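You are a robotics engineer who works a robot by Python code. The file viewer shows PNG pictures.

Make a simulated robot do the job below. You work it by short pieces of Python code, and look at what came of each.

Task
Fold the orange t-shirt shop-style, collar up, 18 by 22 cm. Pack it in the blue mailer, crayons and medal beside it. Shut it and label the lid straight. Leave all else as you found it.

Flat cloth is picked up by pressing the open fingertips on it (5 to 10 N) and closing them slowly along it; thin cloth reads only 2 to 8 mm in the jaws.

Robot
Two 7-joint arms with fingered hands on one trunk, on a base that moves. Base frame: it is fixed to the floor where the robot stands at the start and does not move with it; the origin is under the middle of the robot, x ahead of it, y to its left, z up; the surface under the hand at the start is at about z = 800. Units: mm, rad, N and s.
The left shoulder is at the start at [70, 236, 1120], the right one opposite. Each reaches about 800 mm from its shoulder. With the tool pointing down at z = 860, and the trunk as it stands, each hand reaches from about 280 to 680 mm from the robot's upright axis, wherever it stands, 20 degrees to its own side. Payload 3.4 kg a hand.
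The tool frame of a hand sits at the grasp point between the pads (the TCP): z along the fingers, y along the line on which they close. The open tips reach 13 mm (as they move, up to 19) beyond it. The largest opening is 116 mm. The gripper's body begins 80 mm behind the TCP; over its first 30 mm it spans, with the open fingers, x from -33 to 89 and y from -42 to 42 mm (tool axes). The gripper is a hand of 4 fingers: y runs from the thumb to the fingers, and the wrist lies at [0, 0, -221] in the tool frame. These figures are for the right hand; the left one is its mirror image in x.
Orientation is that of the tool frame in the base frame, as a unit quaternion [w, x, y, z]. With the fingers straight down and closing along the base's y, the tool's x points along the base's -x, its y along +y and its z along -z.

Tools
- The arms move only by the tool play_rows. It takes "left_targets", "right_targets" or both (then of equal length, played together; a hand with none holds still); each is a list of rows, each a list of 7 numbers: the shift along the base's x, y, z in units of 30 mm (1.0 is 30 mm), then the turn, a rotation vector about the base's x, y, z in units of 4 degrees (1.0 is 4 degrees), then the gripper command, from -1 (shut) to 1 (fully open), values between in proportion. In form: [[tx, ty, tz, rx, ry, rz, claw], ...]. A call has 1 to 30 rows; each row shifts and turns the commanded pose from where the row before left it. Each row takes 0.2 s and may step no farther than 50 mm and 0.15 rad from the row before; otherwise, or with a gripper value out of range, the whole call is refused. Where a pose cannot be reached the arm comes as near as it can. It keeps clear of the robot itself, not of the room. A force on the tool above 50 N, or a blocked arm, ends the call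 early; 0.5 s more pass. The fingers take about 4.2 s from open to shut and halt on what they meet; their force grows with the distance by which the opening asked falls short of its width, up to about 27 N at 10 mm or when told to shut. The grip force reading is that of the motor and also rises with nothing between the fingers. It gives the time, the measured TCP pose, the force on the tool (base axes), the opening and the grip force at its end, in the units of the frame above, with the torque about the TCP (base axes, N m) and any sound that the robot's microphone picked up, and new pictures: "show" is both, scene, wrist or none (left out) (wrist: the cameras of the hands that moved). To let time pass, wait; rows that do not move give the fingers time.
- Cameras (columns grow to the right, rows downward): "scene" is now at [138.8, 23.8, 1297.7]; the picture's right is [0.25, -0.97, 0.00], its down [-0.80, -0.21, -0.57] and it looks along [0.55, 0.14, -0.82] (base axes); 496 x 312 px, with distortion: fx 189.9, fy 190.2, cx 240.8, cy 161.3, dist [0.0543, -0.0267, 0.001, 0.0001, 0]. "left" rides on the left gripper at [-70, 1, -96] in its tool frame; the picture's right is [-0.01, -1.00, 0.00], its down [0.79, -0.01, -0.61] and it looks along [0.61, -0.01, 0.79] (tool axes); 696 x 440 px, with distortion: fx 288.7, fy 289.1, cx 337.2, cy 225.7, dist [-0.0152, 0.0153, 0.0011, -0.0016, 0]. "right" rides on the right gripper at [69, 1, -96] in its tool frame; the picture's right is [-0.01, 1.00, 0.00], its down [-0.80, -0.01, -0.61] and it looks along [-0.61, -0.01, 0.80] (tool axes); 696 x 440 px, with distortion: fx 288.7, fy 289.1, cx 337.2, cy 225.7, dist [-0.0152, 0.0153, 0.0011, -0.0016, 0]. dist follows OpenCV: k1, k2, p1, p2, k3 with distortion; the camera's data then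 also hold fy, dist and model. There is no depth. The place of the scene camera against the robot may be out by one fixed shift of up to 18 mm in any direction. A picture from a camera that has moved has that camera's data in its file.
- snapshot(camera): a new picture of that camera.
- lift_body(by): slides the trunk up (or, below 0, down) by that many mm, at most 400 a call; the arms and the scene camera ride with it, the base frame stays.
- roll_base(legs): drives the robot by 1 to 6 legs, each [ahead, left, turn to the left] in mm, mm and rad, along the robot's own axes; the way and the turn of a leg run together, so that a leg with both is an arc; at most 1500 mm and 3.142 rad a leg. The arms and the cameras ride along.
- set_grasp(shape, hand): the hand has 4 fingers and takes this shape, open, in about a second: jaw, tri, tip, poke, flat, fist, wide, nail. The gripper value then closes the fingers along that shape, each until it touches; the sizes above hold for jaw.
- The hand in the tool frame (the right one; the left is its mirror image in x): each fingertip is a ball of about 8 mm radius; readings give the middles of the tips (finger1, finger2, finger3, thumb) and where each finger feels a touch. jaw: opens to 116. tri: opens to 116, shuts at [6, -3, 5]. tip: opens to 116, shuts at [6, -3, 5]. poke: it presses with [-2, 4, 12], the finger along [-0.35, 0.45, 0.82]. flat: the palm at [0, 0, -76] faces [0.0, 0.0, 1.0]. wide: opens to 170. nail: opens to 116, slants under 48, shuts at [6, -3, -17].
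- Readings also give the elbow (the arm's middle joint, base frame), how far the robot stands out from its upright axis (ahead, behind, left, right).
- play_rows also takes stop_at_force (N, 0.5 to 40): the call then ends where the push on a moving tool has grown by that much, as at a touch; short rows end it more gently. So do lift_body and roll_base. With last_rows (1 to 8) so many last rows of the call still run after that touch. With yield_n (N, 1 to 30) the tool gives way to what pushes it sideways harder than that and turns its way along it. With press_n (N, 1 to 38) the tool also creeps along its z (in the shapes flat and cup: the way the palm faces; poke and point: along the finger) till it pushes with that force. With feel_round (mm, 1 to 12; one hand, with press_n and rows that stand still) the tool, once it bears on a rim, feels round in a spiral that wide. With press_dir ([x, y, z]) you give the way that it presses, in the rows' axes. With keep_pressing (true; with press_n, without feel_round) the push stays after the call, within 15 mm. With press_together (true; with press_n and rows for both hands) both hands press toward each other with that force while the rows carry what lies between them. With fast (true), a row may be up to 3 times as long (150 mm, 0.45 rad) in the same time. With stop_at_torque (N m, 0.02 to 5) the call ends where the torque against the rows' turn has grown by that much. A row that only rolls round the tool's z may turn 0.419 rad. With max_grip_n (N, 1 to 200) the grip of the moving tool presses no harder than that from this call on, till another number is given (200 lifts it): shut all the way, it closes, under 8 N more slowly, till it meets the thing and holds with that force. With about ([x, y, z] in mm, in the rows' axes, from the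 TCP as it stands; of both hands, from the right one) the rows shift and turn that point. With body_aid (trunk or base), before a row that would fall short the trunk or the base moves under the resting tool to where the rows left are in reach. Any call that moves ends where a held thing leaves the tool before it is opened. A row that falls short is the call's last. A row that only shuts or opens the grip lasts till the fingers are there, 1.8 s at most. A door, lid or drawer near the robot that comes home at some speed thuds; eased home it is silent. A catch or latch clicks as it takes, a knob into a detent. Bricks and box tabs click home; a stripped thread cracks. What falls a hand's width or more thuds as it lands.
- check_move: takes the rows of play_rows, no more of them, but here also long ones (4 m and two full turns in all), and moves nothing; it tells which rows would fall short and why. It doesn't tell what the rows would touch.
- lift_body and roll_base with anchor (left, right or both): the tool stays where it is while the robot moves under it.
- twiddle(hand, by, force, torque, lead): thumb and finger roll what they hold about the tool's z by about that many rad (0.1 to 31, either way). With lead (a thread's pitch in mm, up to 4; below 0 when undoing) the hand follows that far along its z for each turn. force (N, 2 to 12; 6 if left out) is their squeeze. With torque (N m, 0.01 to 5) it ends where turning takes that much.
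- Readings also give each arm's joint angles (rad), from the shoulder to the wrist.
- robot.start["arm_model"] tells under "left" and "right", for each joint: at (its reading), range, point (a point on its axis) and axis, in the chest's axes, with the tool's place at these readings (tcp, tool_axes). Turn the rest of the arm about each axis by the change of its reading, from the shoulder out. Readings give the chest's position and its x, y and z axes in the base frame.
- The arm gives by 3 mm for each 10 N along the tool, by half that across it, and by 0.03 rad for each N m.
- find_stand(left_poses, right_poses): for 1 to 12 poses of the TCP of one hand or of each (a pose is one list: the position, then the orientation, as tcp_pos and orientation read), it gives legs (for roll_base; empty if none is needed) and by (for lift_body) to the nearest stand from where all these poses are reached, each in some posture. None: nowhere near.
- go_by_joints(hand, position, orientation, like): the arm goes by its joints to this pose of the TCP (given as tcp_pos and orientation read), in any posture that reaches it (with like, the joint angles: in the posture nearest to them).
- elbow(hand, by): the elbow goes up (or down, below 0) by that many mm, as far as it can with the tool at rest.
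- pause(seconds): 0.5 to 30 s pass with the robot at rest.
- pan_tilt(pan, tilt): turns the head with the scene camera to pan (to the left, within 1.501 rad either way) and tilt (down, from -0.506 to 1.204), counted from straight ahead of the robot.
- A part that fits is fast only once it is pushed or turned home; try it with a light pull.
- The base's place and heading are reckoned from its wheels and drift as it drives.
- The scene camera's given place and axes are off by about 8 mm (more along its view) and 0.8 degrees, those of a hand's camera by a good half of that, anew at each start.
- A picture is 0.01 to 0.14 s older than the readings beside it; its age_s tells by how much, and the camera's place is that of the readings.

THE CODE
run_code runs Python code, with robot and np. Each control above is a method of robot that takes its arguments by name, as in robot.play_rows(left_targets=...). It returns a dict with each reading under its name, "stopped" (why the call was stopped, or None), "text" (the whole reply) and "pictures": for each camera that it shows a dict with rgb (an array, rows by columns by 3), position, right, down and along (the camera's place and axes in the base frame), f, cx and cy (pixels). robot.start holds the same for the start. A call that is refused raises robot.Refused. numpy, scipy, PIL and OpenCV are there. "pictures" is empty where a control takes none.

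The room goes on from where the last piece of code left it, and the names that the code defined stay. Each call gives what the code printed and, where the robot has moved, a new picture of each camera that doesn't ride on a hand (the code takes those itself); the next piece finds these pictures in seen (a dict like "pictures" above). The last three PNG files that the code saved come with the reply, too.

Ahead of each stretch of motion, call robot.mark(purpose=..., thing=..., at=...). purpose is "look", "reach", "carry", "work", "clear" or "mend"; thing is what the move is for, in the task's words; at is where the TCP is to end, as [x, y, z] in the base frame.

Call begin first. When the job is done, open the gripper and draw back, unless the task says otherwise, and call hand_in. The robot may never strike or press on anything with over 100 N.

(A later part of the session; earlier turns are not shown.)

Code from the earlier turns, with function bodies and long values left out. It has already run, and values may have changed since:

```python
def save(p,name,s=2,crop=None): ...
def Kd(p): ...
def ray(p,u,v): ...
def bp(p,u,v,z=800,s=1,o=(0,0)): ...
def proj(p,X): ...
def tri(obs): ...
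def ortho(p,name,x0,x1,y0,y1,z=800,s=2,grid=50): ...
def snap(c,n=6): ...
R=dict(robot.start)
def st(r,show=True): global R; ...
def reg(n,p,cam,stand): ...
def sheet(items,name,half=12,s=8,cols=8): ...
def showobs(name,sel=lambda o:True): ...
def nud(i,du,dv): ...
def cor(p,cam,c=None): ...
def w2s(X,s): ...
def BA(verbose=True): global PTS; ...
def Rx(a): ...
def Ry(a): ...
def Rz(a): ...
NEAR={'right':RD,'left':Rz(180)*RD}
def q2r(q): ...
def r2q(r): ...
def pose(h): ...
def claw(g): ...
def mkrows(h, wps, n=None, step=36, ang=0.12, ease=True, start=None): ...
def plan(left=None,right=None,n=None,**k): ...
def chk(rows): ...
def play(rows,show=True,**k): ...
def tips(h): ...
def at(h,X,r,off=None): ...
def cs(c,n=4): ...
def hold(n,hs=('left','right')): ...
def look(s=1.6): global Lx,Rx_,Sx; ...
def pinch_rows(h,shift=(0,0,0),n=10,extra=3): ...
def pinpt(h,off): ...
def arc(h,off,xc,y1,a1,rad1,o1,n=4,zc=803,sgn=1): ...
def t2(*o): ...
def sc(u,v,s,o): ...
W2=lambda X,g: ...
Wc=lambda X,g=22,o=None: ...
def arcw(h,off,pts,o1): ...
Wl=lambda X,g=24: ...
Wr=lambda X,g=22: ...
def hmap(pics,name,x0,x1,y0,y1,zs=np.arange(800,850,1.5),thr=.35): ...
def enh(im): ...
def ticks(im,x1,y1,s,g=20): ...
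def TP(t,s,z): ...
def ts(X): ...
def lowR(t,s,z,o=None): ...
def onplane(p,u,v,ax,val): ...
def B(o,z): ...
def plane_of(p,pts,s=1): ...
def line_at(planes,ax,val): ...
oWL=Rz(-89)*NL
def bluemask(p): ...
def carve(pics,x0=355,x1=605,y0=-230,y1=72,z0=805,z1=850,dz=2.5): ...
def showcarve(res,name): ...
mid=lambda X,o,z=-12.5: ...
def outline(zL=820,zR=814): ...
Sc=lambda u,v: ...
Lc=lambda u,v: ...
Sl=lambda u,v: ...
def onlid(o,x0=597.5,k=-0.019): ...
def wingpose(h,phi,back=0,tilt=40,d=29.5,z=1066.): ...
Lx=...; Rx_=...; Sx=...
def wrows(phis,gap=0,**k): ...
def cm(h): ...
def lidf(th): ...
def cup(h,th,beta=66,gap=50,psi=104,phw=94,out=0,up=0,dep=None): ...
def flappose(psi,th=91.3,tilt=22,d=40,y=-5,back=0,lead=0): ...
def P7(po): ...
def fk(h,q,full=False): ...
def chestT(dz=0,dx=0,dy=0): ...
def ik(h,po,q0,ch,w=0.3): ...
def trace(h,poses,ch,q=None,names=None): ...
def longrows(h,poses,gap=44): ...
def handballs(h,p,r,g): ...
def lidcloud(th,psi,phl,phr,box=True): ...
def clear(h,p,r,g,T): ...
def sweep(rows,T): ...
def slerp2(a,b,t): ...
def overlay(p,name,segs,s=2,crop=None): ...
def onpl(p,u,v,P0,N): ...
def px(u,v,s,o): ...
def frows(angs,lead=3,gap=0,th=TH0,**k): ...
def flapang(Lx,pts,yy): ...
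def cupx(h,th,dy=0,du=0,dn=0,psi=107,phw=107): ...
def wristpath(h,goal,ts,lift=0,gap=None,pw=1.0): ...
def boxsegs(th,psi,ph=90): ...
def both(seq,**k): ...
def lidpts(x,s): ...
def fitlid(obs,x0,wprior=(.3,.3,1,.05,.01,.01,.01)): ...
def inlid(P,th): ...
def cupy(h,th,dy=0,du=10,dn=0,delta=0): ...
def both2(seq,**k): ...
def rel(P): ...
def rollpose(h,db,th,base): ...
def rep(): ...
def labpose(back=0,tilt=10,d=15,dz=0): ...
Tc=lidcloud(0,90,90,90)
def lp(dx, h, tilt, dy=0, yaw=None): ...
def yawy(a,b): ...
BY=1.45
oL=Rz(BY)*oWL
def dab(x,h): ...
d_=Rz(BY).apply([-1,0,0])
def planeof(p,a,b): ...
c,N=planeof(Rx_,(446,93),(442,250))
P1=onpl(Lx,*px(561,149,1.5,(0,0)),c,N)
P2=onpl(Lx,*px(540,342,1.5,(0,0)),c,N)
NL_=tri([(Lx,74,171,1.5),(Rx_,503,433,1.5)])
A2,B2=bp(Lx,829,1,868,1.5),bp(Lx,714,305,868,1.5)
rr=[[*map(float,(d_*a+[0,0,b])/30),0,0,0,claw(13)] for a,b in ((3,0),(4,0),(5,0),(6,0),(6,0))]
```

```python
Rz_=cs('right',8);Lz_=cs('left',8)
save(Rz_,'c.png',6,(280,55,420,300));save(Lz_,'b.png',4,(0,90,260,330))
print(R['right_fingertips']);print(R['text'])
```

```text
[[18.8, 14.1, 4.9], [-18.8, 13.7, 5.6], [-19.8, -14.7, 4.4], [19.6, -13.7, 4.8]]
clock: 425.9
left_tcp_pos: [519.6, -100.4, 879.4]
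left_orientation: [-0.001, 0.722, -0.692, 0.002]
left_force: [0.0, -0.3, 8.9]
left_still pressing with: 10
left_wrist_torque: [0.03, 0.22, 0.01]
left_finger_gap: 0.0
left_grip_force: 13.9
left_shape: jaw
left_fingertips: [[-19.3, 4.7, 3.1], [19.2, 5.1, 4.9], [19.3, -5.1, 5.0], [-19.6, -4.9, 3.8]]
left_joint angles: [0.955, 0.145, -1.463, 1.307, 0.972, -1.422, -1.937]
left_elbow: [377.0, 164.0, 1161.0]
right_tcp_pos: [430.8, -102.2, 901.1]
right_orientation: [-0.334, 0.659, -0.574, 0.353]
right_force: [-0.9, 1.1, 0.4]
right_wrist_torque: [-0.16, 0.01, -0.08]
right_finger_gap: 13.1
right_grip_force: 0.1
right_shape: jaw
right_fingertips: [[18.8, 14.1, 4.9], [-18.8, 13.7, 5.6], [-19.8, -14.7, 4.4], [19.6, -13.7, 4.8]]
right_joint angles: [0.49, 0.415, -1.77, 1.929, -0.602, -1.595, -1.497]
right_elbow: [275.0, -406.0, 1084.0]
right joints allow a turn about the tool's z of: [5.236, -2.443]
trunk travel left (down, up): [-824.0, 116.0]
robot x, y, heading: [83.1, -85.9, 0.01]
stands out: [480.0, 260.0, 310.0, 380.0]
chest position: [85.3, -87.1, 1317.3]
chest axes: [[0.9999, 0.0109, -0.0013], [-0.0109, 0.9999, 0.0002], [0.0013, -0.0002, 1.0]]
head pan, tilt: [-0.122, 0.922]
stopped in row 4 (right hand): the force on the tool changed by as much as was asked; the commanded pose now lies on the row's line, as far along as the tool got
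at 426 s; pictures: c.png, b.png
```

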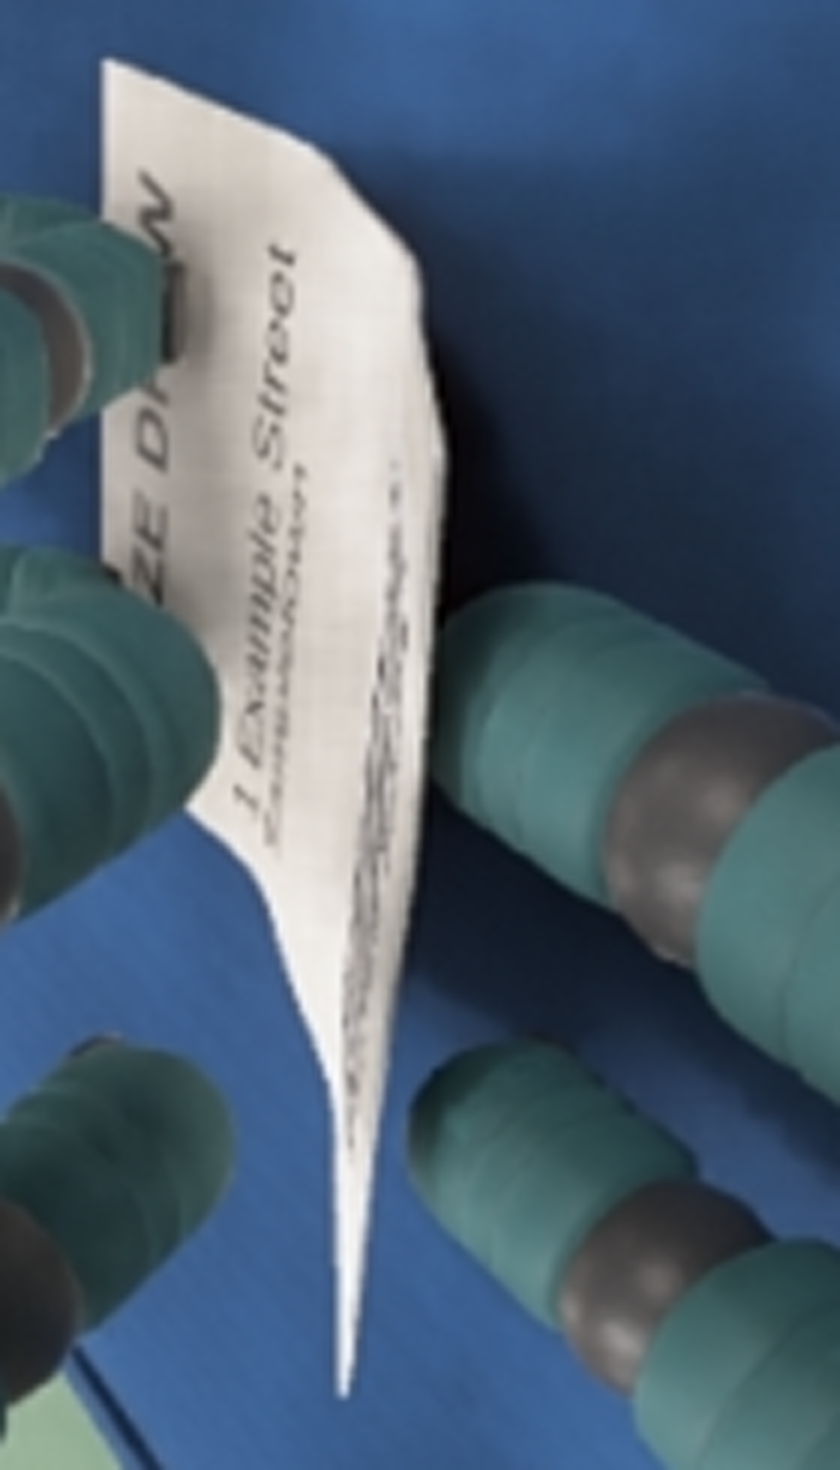

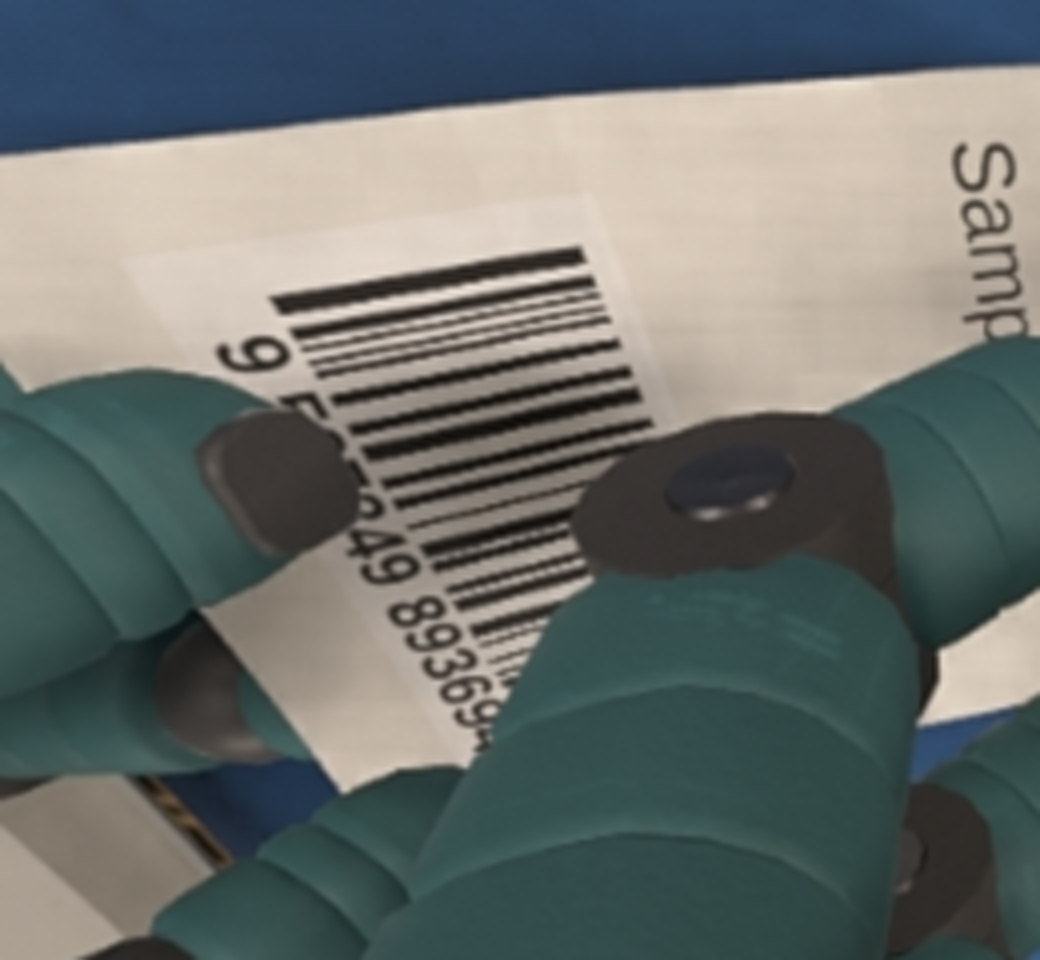

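```python
p,r=pose('right');up=-r.apply([0,1,0]);print(up)
rr=[[*map(float,up*2.4/30),0,0,0,claw(g)] for g in (18,23,28,33)]+[[0,0,0,0,0,0,claw(33)]]
play({'right_targets':rr});rep();look(1.5)
```

```text
[0.521 0.118 0.846]
t 427.1 stopped None base [83.1, -85.9, 0.01] chest [85.1, -87.1, 1317.3]
  left [519.5, -100.4, 879.5] [-0.001, 0.722, -0.692, 0.002] F [0.4, 0.0, 8.9] gap 0.0 gf 13.7 q [0.96, 0.14, -1.46, 1.31, 0.97, -1.42, -1.94] el [377.0, 164.0, 1161.0]
  right [435.4, -101.1, 908.6] [-0.332, 0.661, -0.575, 0.35] F [-1.6, 0.9, -0.3] gap 31.5 gf 0.1 q [0.5, 0.42, -1.75, 1.95, -0.58, -1.6, -1.52] el [278.0, -407.0, 1086.0]
  > right joints allow a turn about the tool's z of: [5.236, -2.443]
left F [0.4, 0.0, 8.9] touch []
right F [-1.6, 0.9, -0.3] touch []
at 427 s; pictures: scene, a.png, b.png, c.png
```

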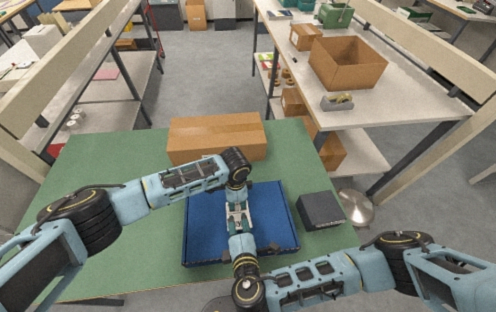

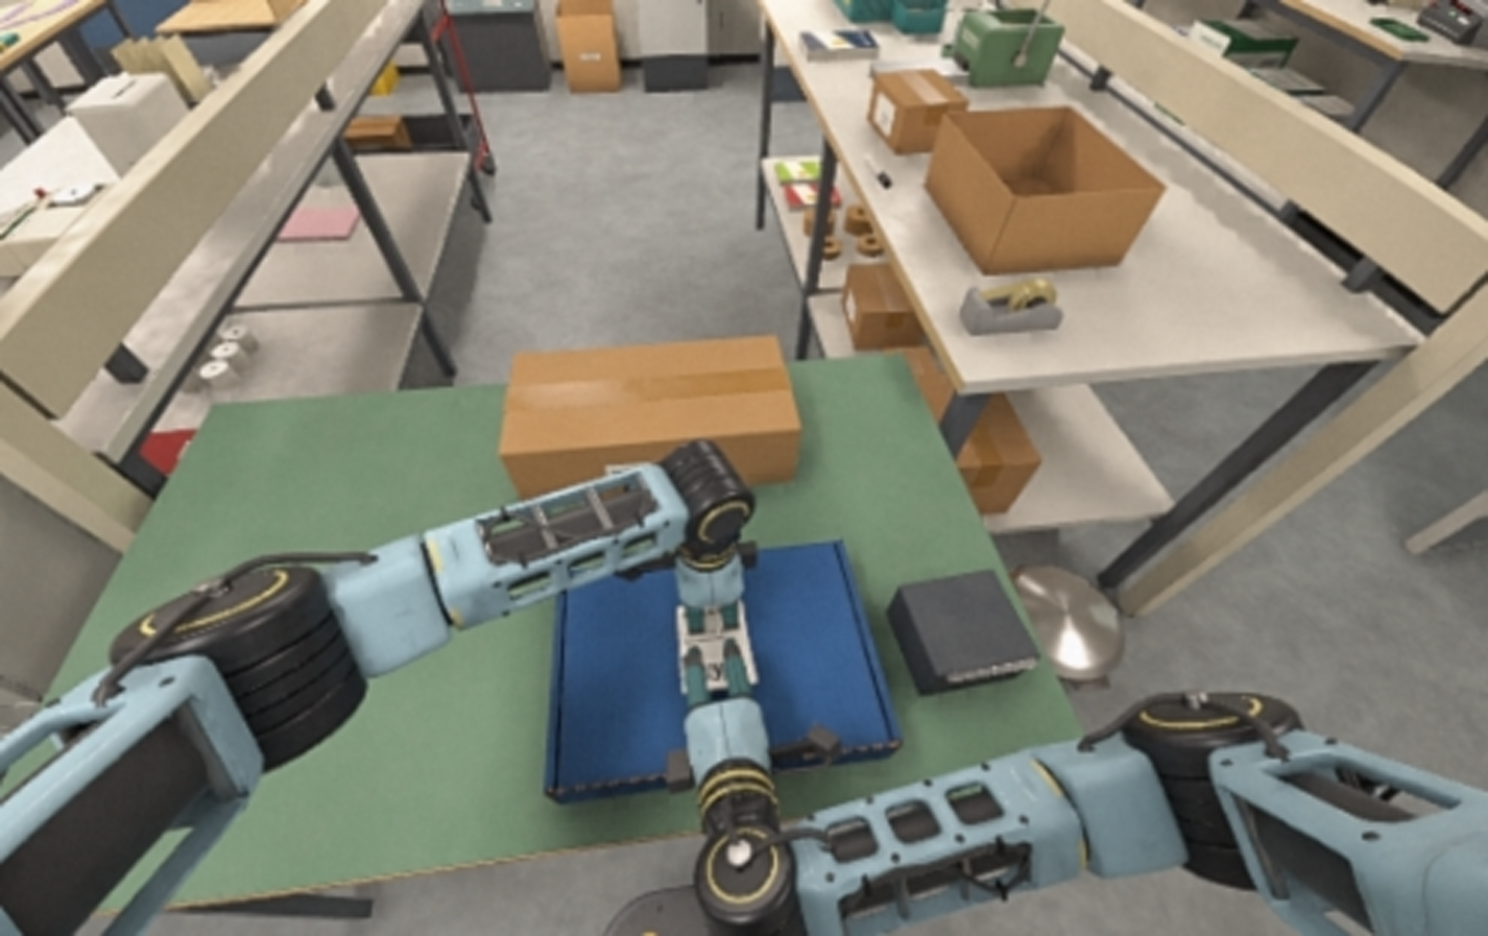

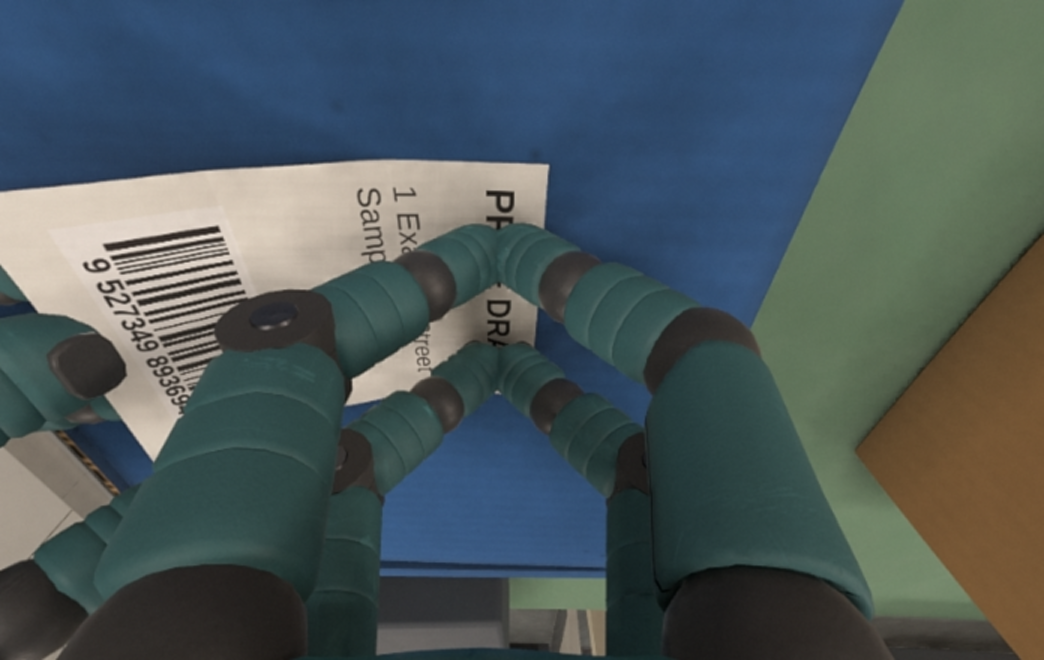

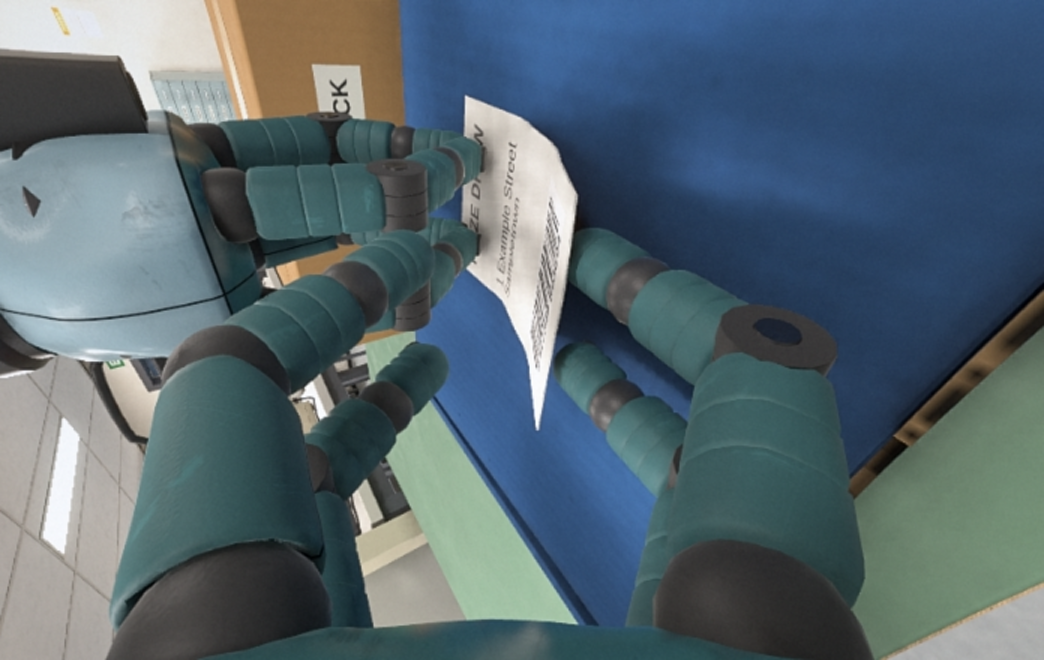

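```python
rr=[[*map(float,(d_*a+[0,0,b])/30),0,0,0,claw(33)] for a,b in ((2,0),(2,0),(2,0),(2,0),(3,0),(3,0),(4,0),(5,0))]
play({'right_targets':rr},stop_at_force=4);rep();look(1.5)
```

```text
t 429.8 stopped None base [83.1, -85.9, 0.01] chest [85.0, -87.2, 1317.3]
  left [519.5, -100.4, 879.5] [-0.001, 0.722, -0.692, 0.002] F [0.5, 0.0, 8.7] gap 0.0 gf 14.4 q [0.96, 0.14, -1.46, 1.31, 0.97, -1.42, -1.94] el [377.0, 164.0, 1161.0]
  right [412.5, -101.8, 908.8] [-0.332, 0.661, -0.575, 0.35] F [-1.4, 1.3, 0.2] gap 31.5 gf 0.1 q [0.47, 0.42, -1.78, 1.98, -0.62, -1.64, -1.51] el [270.0, -406.0, 1081.0]
  > right joints allow a turn about the tool's z of: [5.061, -2.443]
left F [0.5, 0.0, 8.7] touch []
right F [-1.4, 1.3, 0.2] touch []
at 430 s; pictures: scene, a.png, b.png, c.png
```

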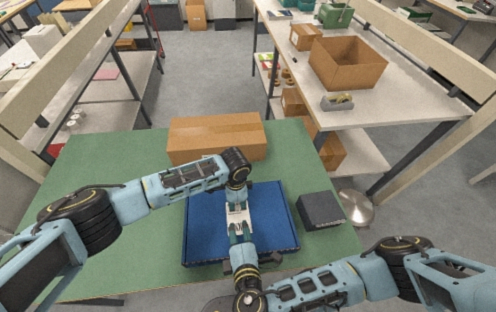

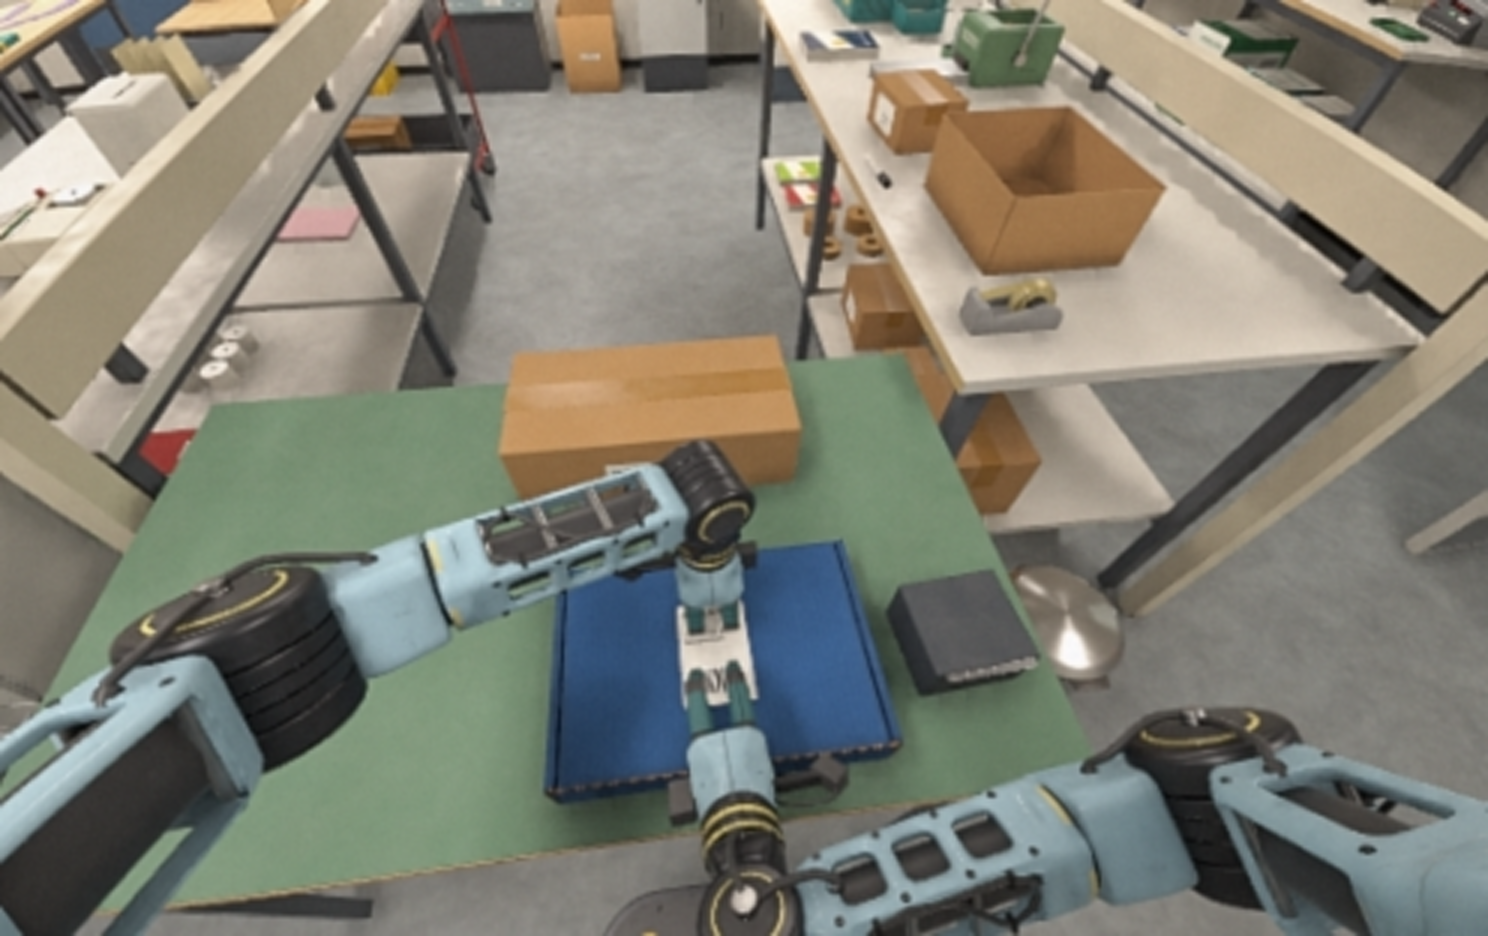

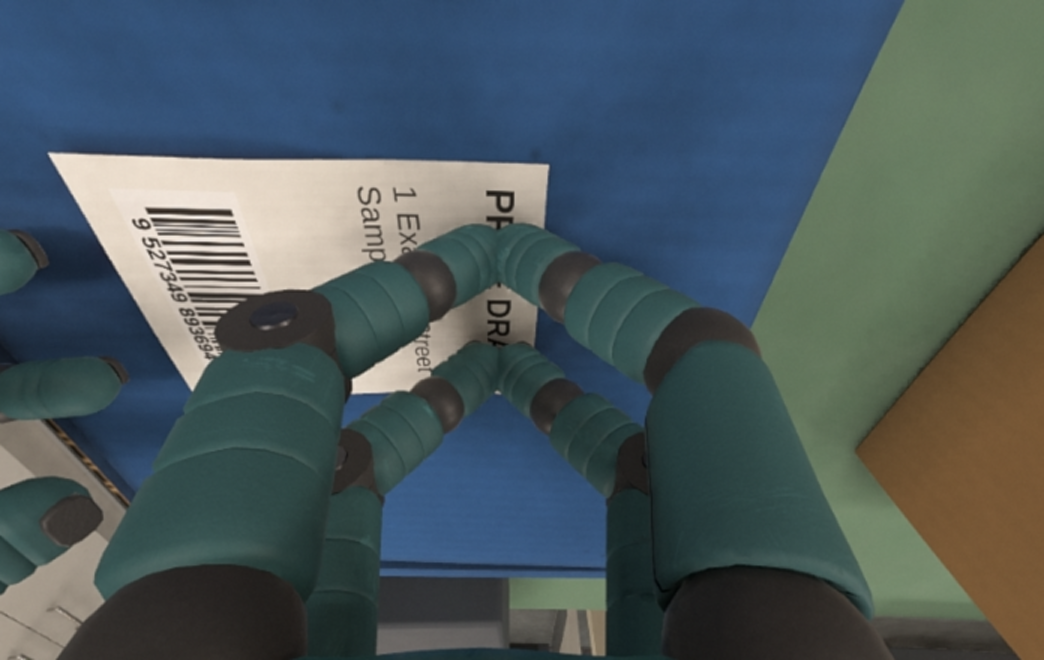

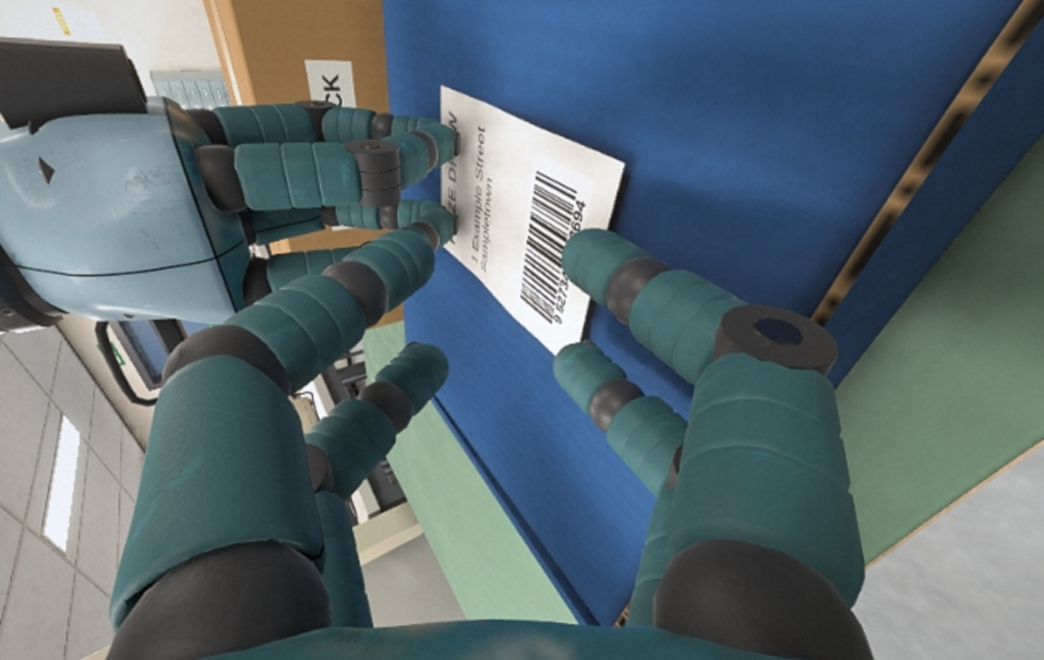

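```python
Lz_=cs('left',6);Rz_=cs('right',6)
a=bp(Lz_,549,165,867,1.5);b=bp(Lz_,48,152,866.3,1.5);print('left side',a,b,np.degrees(np.arctan2(a[1]-b[1],a[0]-b[0])),np.linalg.norm(a-b))
c=bp(Lz_,537,340,867,1.5);print('far edge',yawy(a,c));d=bp(Lz_,190,390,866.3,1.5);print('near edge',b,d,yawy(b,d))
A2,B2=bp(Lz_,905,1,868,1.5),bp(Lz_,753,328,868,1.5);print('back edge',A2,B2,yawy(A2,B2))
e=bp(Rz_,441,85,867,1.5);f=bp(Rz_,625,163,866.3,1.5);print('right side',e,f,np.degrees(np.arctan2(e[1]-f[1],e[0]-f[0])))
print(tri([(Rz_,625,163,1.5),(Sx,758,697,3)]),tri([(Lz_,48,152,1.5),(Sx,682,705,3)]))
```

```text
left side [528.2 -61.9 867. ] [410.6 -65.8 866.3] 1.8994190126342059 117.66673276674256
far edge 2.38
near edge [410.6 -65.8 866.3] [ 412.8 -143.4  866.3] 1.62
back edge [593.4 -27.8 868. ] [ 596.  -105.9  868. ] 1.91
right side [ 534.2 -137.7  867. ] [ 419.6 -139.9  866.3] 1.0997838895717473
(array([ 416.3, -141.3,  870.2]), [0.2, 0.2]) (array([416. , -62.7, 872.1]), [1.3, 1.3])
at 430 s; pictures: none, as the robot has not moved
```

```python
LB=np.array([473.,-101.6,0]);oD=Rz(BY)*Ry(-0.7)*oWL
def ztop(x): return 866.3+(x-520)*0.012
def dab2(dx,dy,h):
    P=LB+Rz(BY).apply([dx,dy,0]);P[2]=ztop(P[0])+13.6+h;return P
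oR=Rz(15)*Ry(-50)*Rz(90)*NEAR['right'];p,r=pose('right')
rows=plan(right=[(p+[-14,-6,26],r,40),([405,-230,975],slerp2(r,oR,.5),80),([440,-440,1000],oR,116)],
          left=[(pose('left')[0]+[0,0,8],oL,0),(dab2(36,6,11),oD,14),(dab2(29,10,8),oD,14),(dab2(29,10,1.5),oD,14)],step=40)
for w in rows['left_targets'][3:]: w[6]=claw(14)
for w in rows['left_targets'][:3]: w[6]=-1.0
sweep(rows,Tc);r_=chk(rows)
if 'every row' in r_['text']:
    robot.mark(purpose='work',thing='label',at=dab2(29,10,0).tolist())
    play(rows,show=False);print(R['stopped'],R['left_finger_gap'],pose('left')[0])
    play({'left_targets':[[0,0,0,0,0,0,claw(14)]]*5},press_n=12);rep();look(1.5)
```

```text
left [0.6, 4.4, 6.5, 7.8, 8.7, 9.1, 8.8, 7.4, 5.4, 2.0, -0.4]
right [19.0, 34.5, 44.0, 50.1, 54.4, 59.1, 58.9, 61.4, 62.9, 63.1, 62.5]
check 11 rows: right hand would fall short: row 5, 6, 7, 8, 9, 10 (row 5: joint 4 at its end (1 is at the shoulder); short by 10.0 mm and 0.017 rad; another posture of the arm reaches the last pose; with body_aid the robot looks for a place from which the rows are in reach)
left fingertips at the last pose, as now bent (base frame): [[497.0, -72.0, 873.0], [497.0, -110.0, 873.0], [508.0, -109.0, 873.0], [507.0, -71.0, 873.0]]
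right fingertips at the last pose, as now bent (base frame): [[434.0, -462.0, 978.0], [424.0, -425.0, 978.0], [454.0, -417.0, 1015.0], [464.0, -454.0, 1015.0]]
at 430 s; pictures: scene
```

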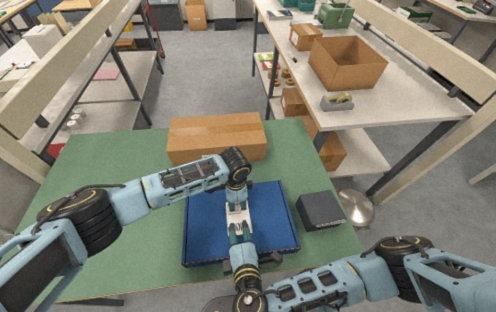

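```python
oR=Rz(12)*Ry(-58)*Rz(90)*NEAR['right'];p,r=pose('right')
rows=plan(right=[(p+[-12,-8,24],r,40),([408,-230,950],slerp2(r,oR,.5),70),([445,-440,985],oR,116)],
          left=[(pose('left')[0]+[0,0,8],oL,0),(dab2(36,6,11),oD,14),(dab2(29,10,8),oD,14),(dab2(29,10,1.5),oD,14)],step=40)
for w in rows['left_targets'][3:]: w[6]=claw(14)
for w in rows['left_targets'][:3]: w[6]=-1.0
sweep(rows,Tc);r_=chk(rows)
if 'every row' in r_['text']:
    robot.mark(purpose='work',thing='label',at=dab2(29,10,0).tolist())
    play(rows,show=False);print(R['stopped'],R['left_finger_gap'],pose('left')[0])
    play({'left_targets':[[0,0,0,0,0,0,claw(14)]]*5},press_n=12);rep();look(1.5)
```

```text
left [0.6, 4.4, 6.5, 7.8, 8.7, 9.1, 8.8, 7.4, 5.4, 2.0, -0.4]
right [19.2, 26.6, 28.1, 28.3, 30.3, 33.0, 30.3, 32.5, 35.1, 38.3, 40.2]
check 11 rows: every row is in reach
left fingertips at the last pose, as now bent (base frame): [[497.0, -72.0, 873.0], [497.0, -110.0, 873.0], [508.0, -109.0, 873.0], [507.0, -71.0, 873.0]]
right fingertips at the last pose, as now bent (base frame): [[441.0, -461.0, 962.0], [433.0, -424.0, 962.0], [458.0, -418.0, 1003.0], [466.0, -455.0, 1003.0]]
None 12.9 [502.8 -91.  880.1]
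t 435.3 stopped None base [83.1, -85.9, 0.01] chest [83.9, -88.7, 1317.8]
  left [502.5, -91.4, 880.0] [-0.006, 0.722, -0.692, 0.005] F [0.1, 1.0, 13.3] gap 14.5 gf 0.0 q [0.93, 0.21, -1.48, 1.42, 0.94, -1.44, -1.88] el [372.0, 181.0, 1157.0]
  right [445.3, -440.0, 984.8] [-0.377, 0.681, -0.548, 0.306] F [-1.5, 0.9, 0.4] gap 115.2 gf 0.0 q [0.76, 1.84, -1.84, 2.31, -1.14, -0.54, -0.78] el [121.0, -593.0, 1347.0]
  > left_touch: [[-18.5, 15.5, 13.8], -, [18.3, -16.9, 14.0], [-16.8, -16.7, 14.3]]
  > left joints allow a turn about the tool's z of: [1.222, -4.363]
left F [0.1, 1.0, 13.3] touch [[486.4, -73.5, 866.0], None, [520.4, -108.9, 866.2], [518.7, -73.9, 866.0]]
right F [-1.5, 0.9, 0.4] touch []
at 435 s; pictures: scene, a.png, b.png, c.png
```

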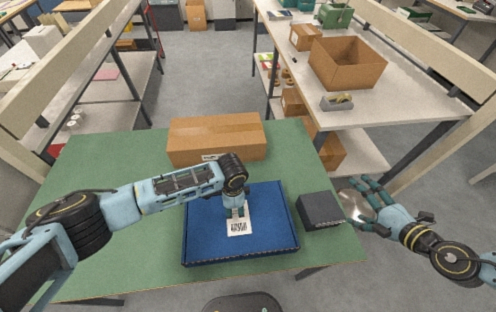

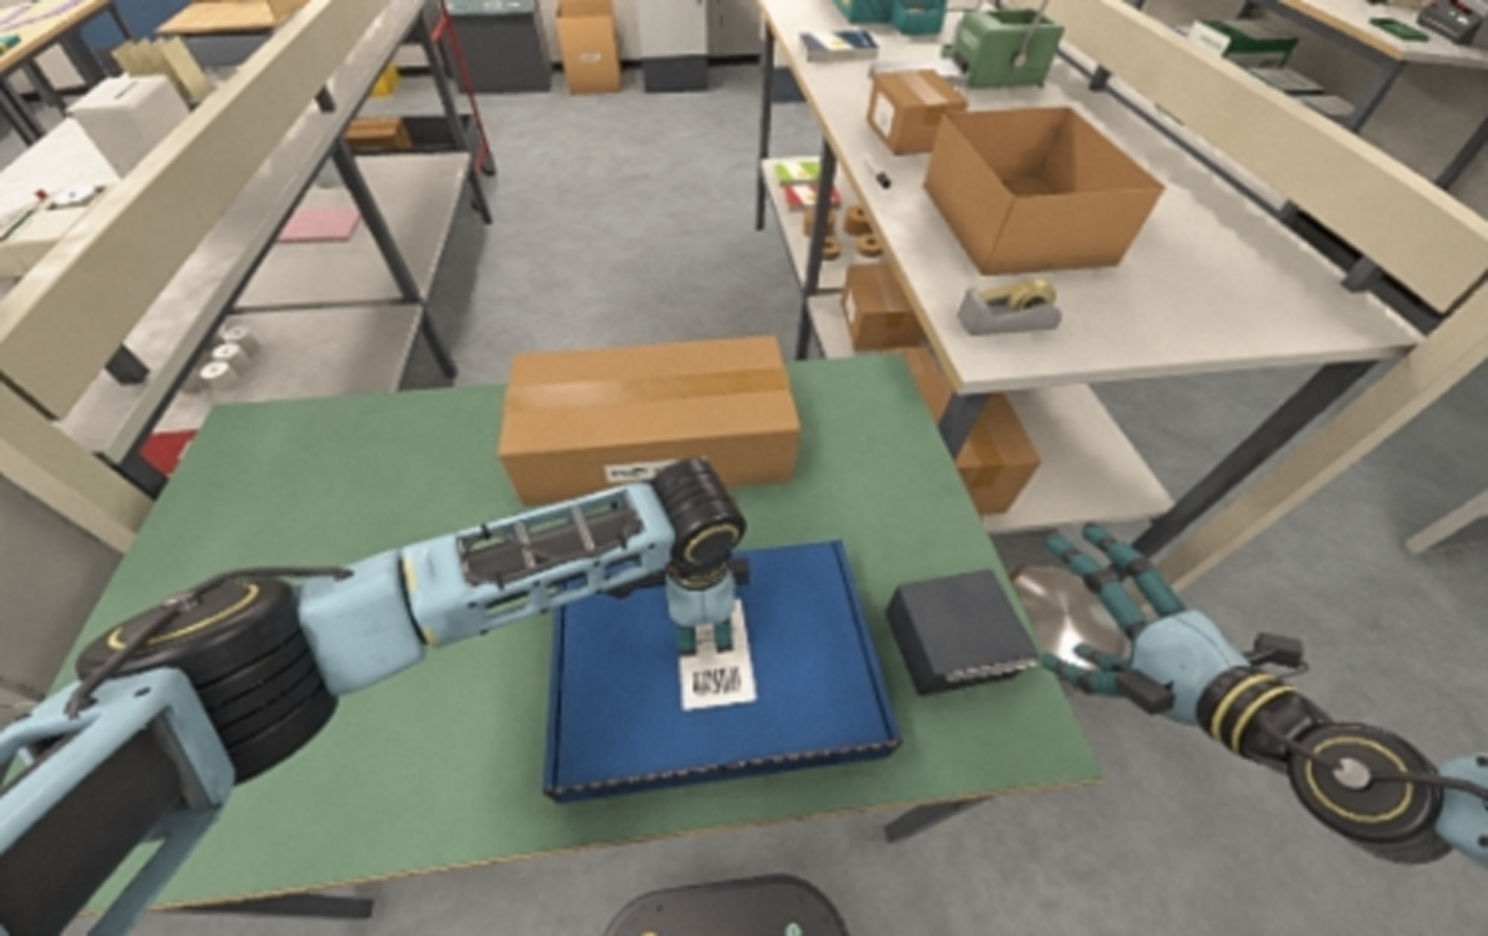

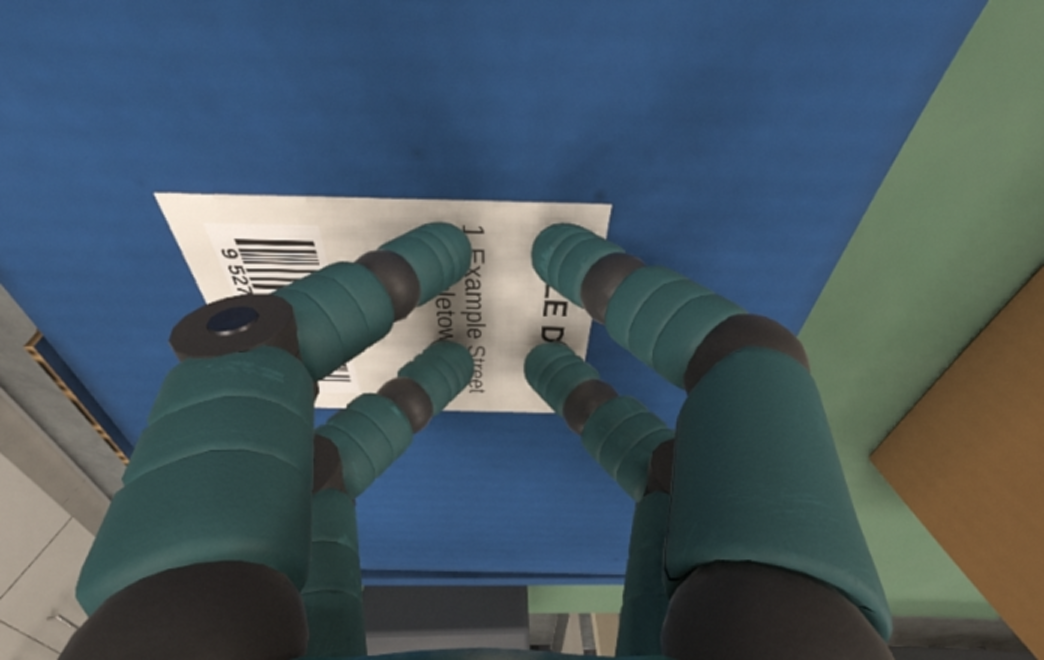

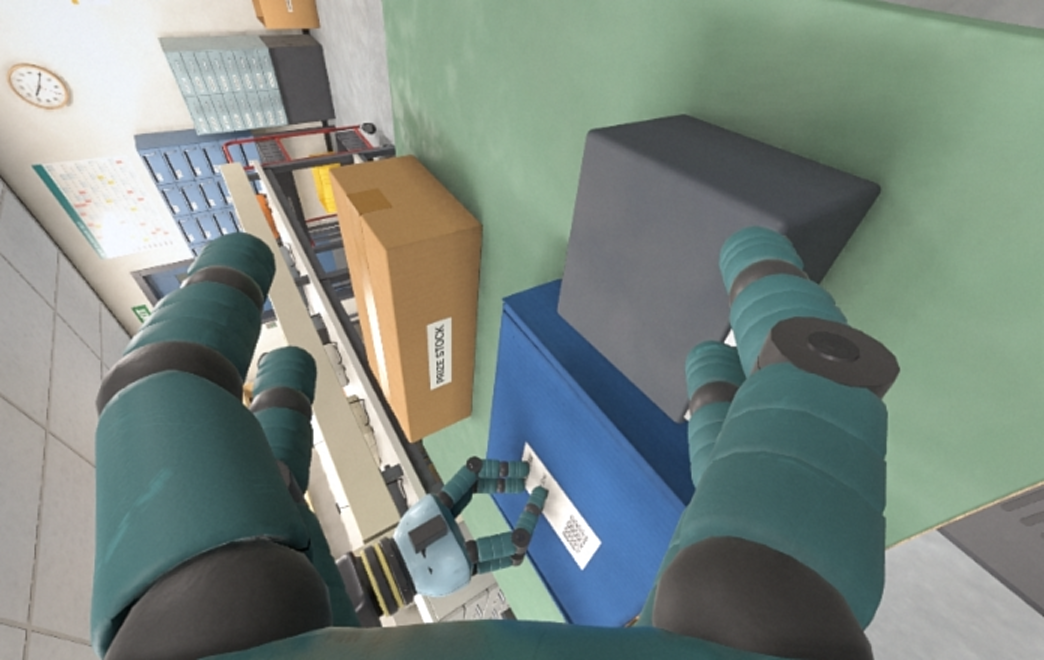

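```python
oD=Rz(BY)*Ry(-1.2)*Rx(0.3)*oWL
def pressat(dx,dy):
    pl=pose('left')[0];T=dab2(dx,dy,0)
    rows=plan(left=[(pl+[0,0,10],oD,14),((pl+T)/2+[0,0,13],oD,14),(T+[0,0,9],oD,14),(T+[0,0,3],oD,14)],n=5 if np.linalg.norm(T-pl)<30 else 7,ease=False)
    robot.mark(purpose='work',thing='label',at=T.tolist())
    play(rows,show=False);print(R['stopped'],pose('left')[0],R['left_force'])
    play({'left_targets':[[0,0,0,0,0,0,claw(14)]]*5},press_n=12,show=False);print(R['stopped']);rep()
pressat(29,-10);pressat(-29,-10);look(1.5)
```

```text
None [ 502.3 -110.8  879.9] [2.0, 0.9, 5.6]
None
left F [0.0, 0.7, 10.0] touch [[488.8, -94.5, 865.9], [490.7, -131.8, 865.5], [513.6, -130.0, 866.3], [513.8, -93.1, 865.3]]
right F [-2.1, 0.7, 0.2] touch []
None [ 445.1 -110.8  879.3] [1.2, 0.7, 2.8]
None
left F [1.1, 1.7, 12.1] touch [[428.3, -91.8, 864.7], [429.5, -129.9, 863.9], [462.7, -128.2, 865.1], None]
right F [-1.3, 0.2, 0.0] touch []
at 442 s; pictures: scene, a.png, b.png, c.png
```

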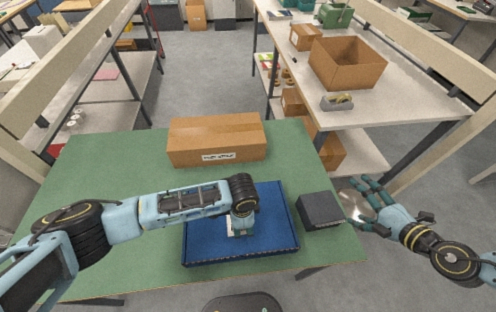

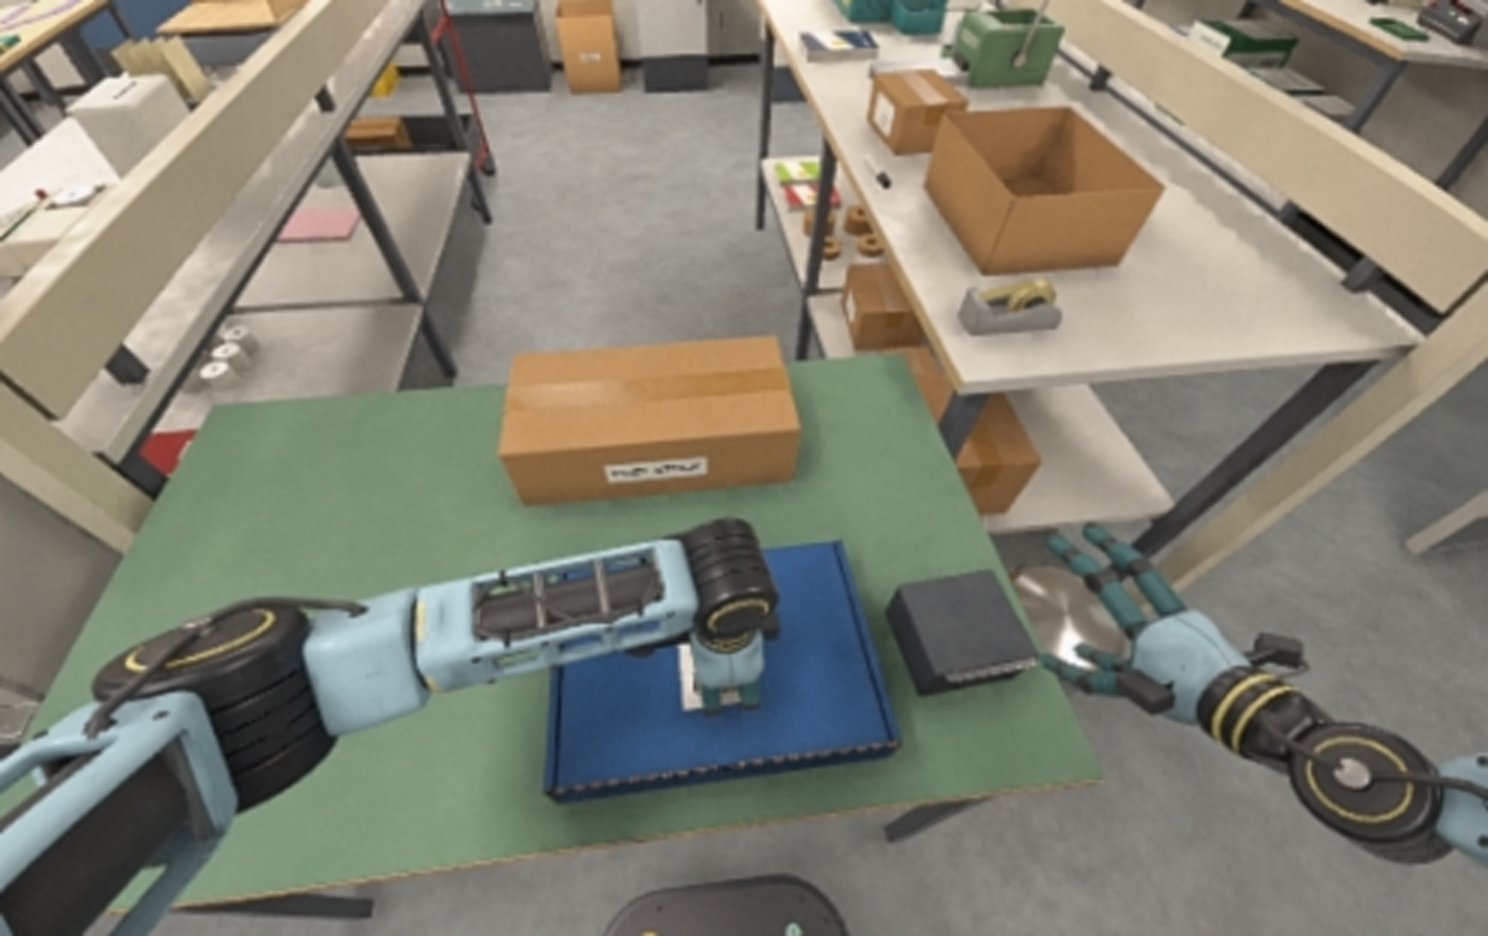

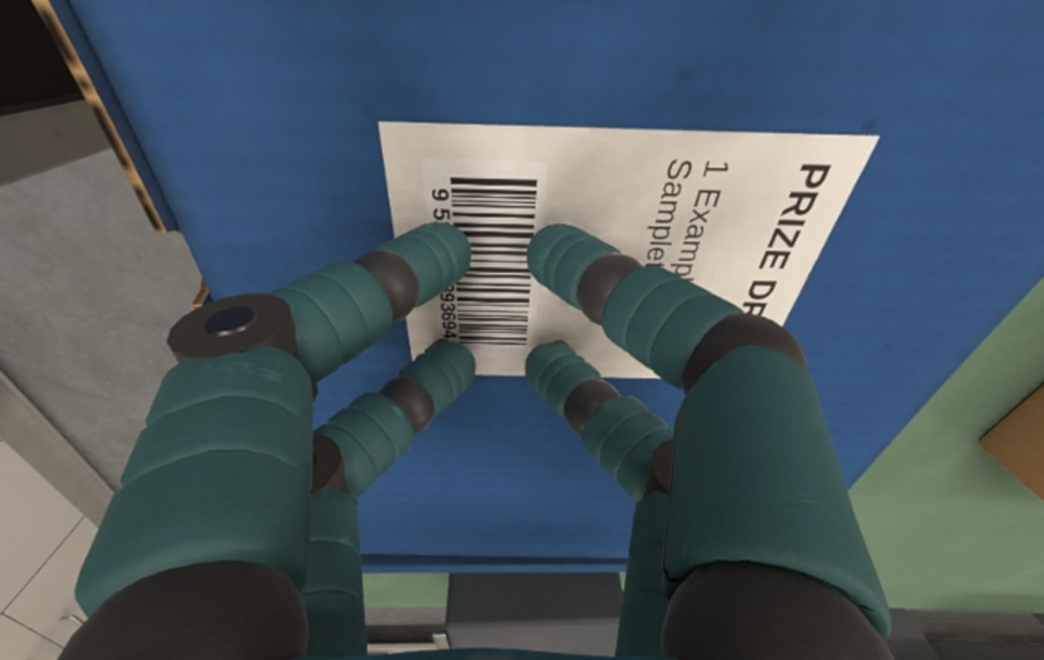

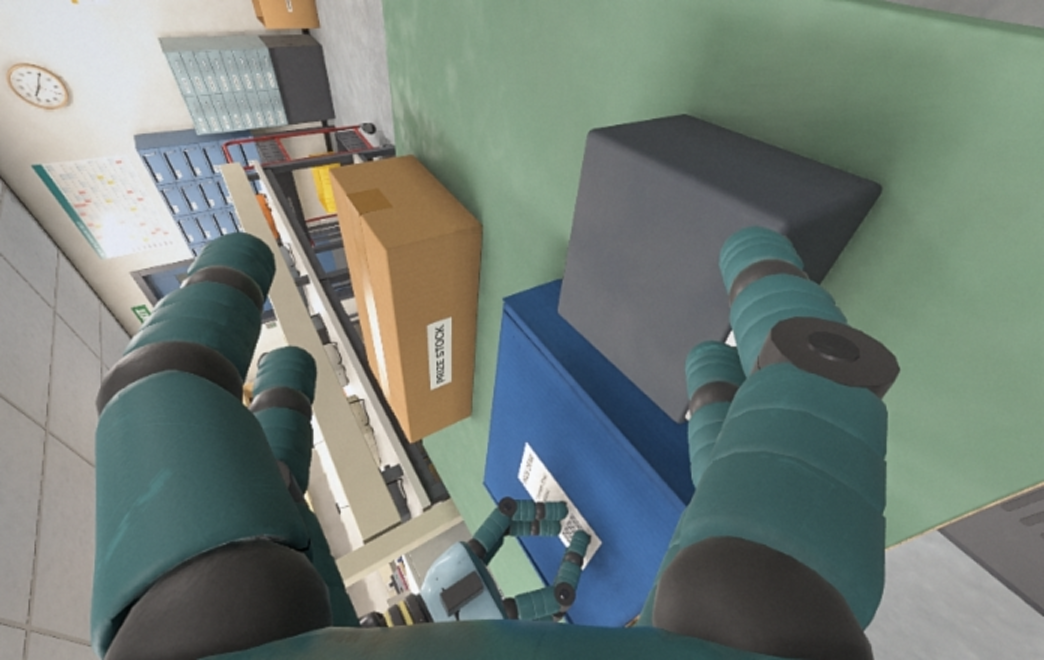

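```python
oD=Rz(BY)*Ry(-0.9)*Rx(-0.1)*oWL
pressat(-29.5,10);look(1.5)
```

```text
None [443.5 -92.6 878.9] [0.4, -1.1, 2.5]
None
left F [1.3, 1.3, 12.4] touch [[427.6, -74.2, 864.5], [427.9, -110.3, 864.4], [460.5, -110.3, 864.3], None]
right F [-1.5, 0.8, 0.9] touch []
at 445 s; pictures: scene, a.png, b.png, c.png
```

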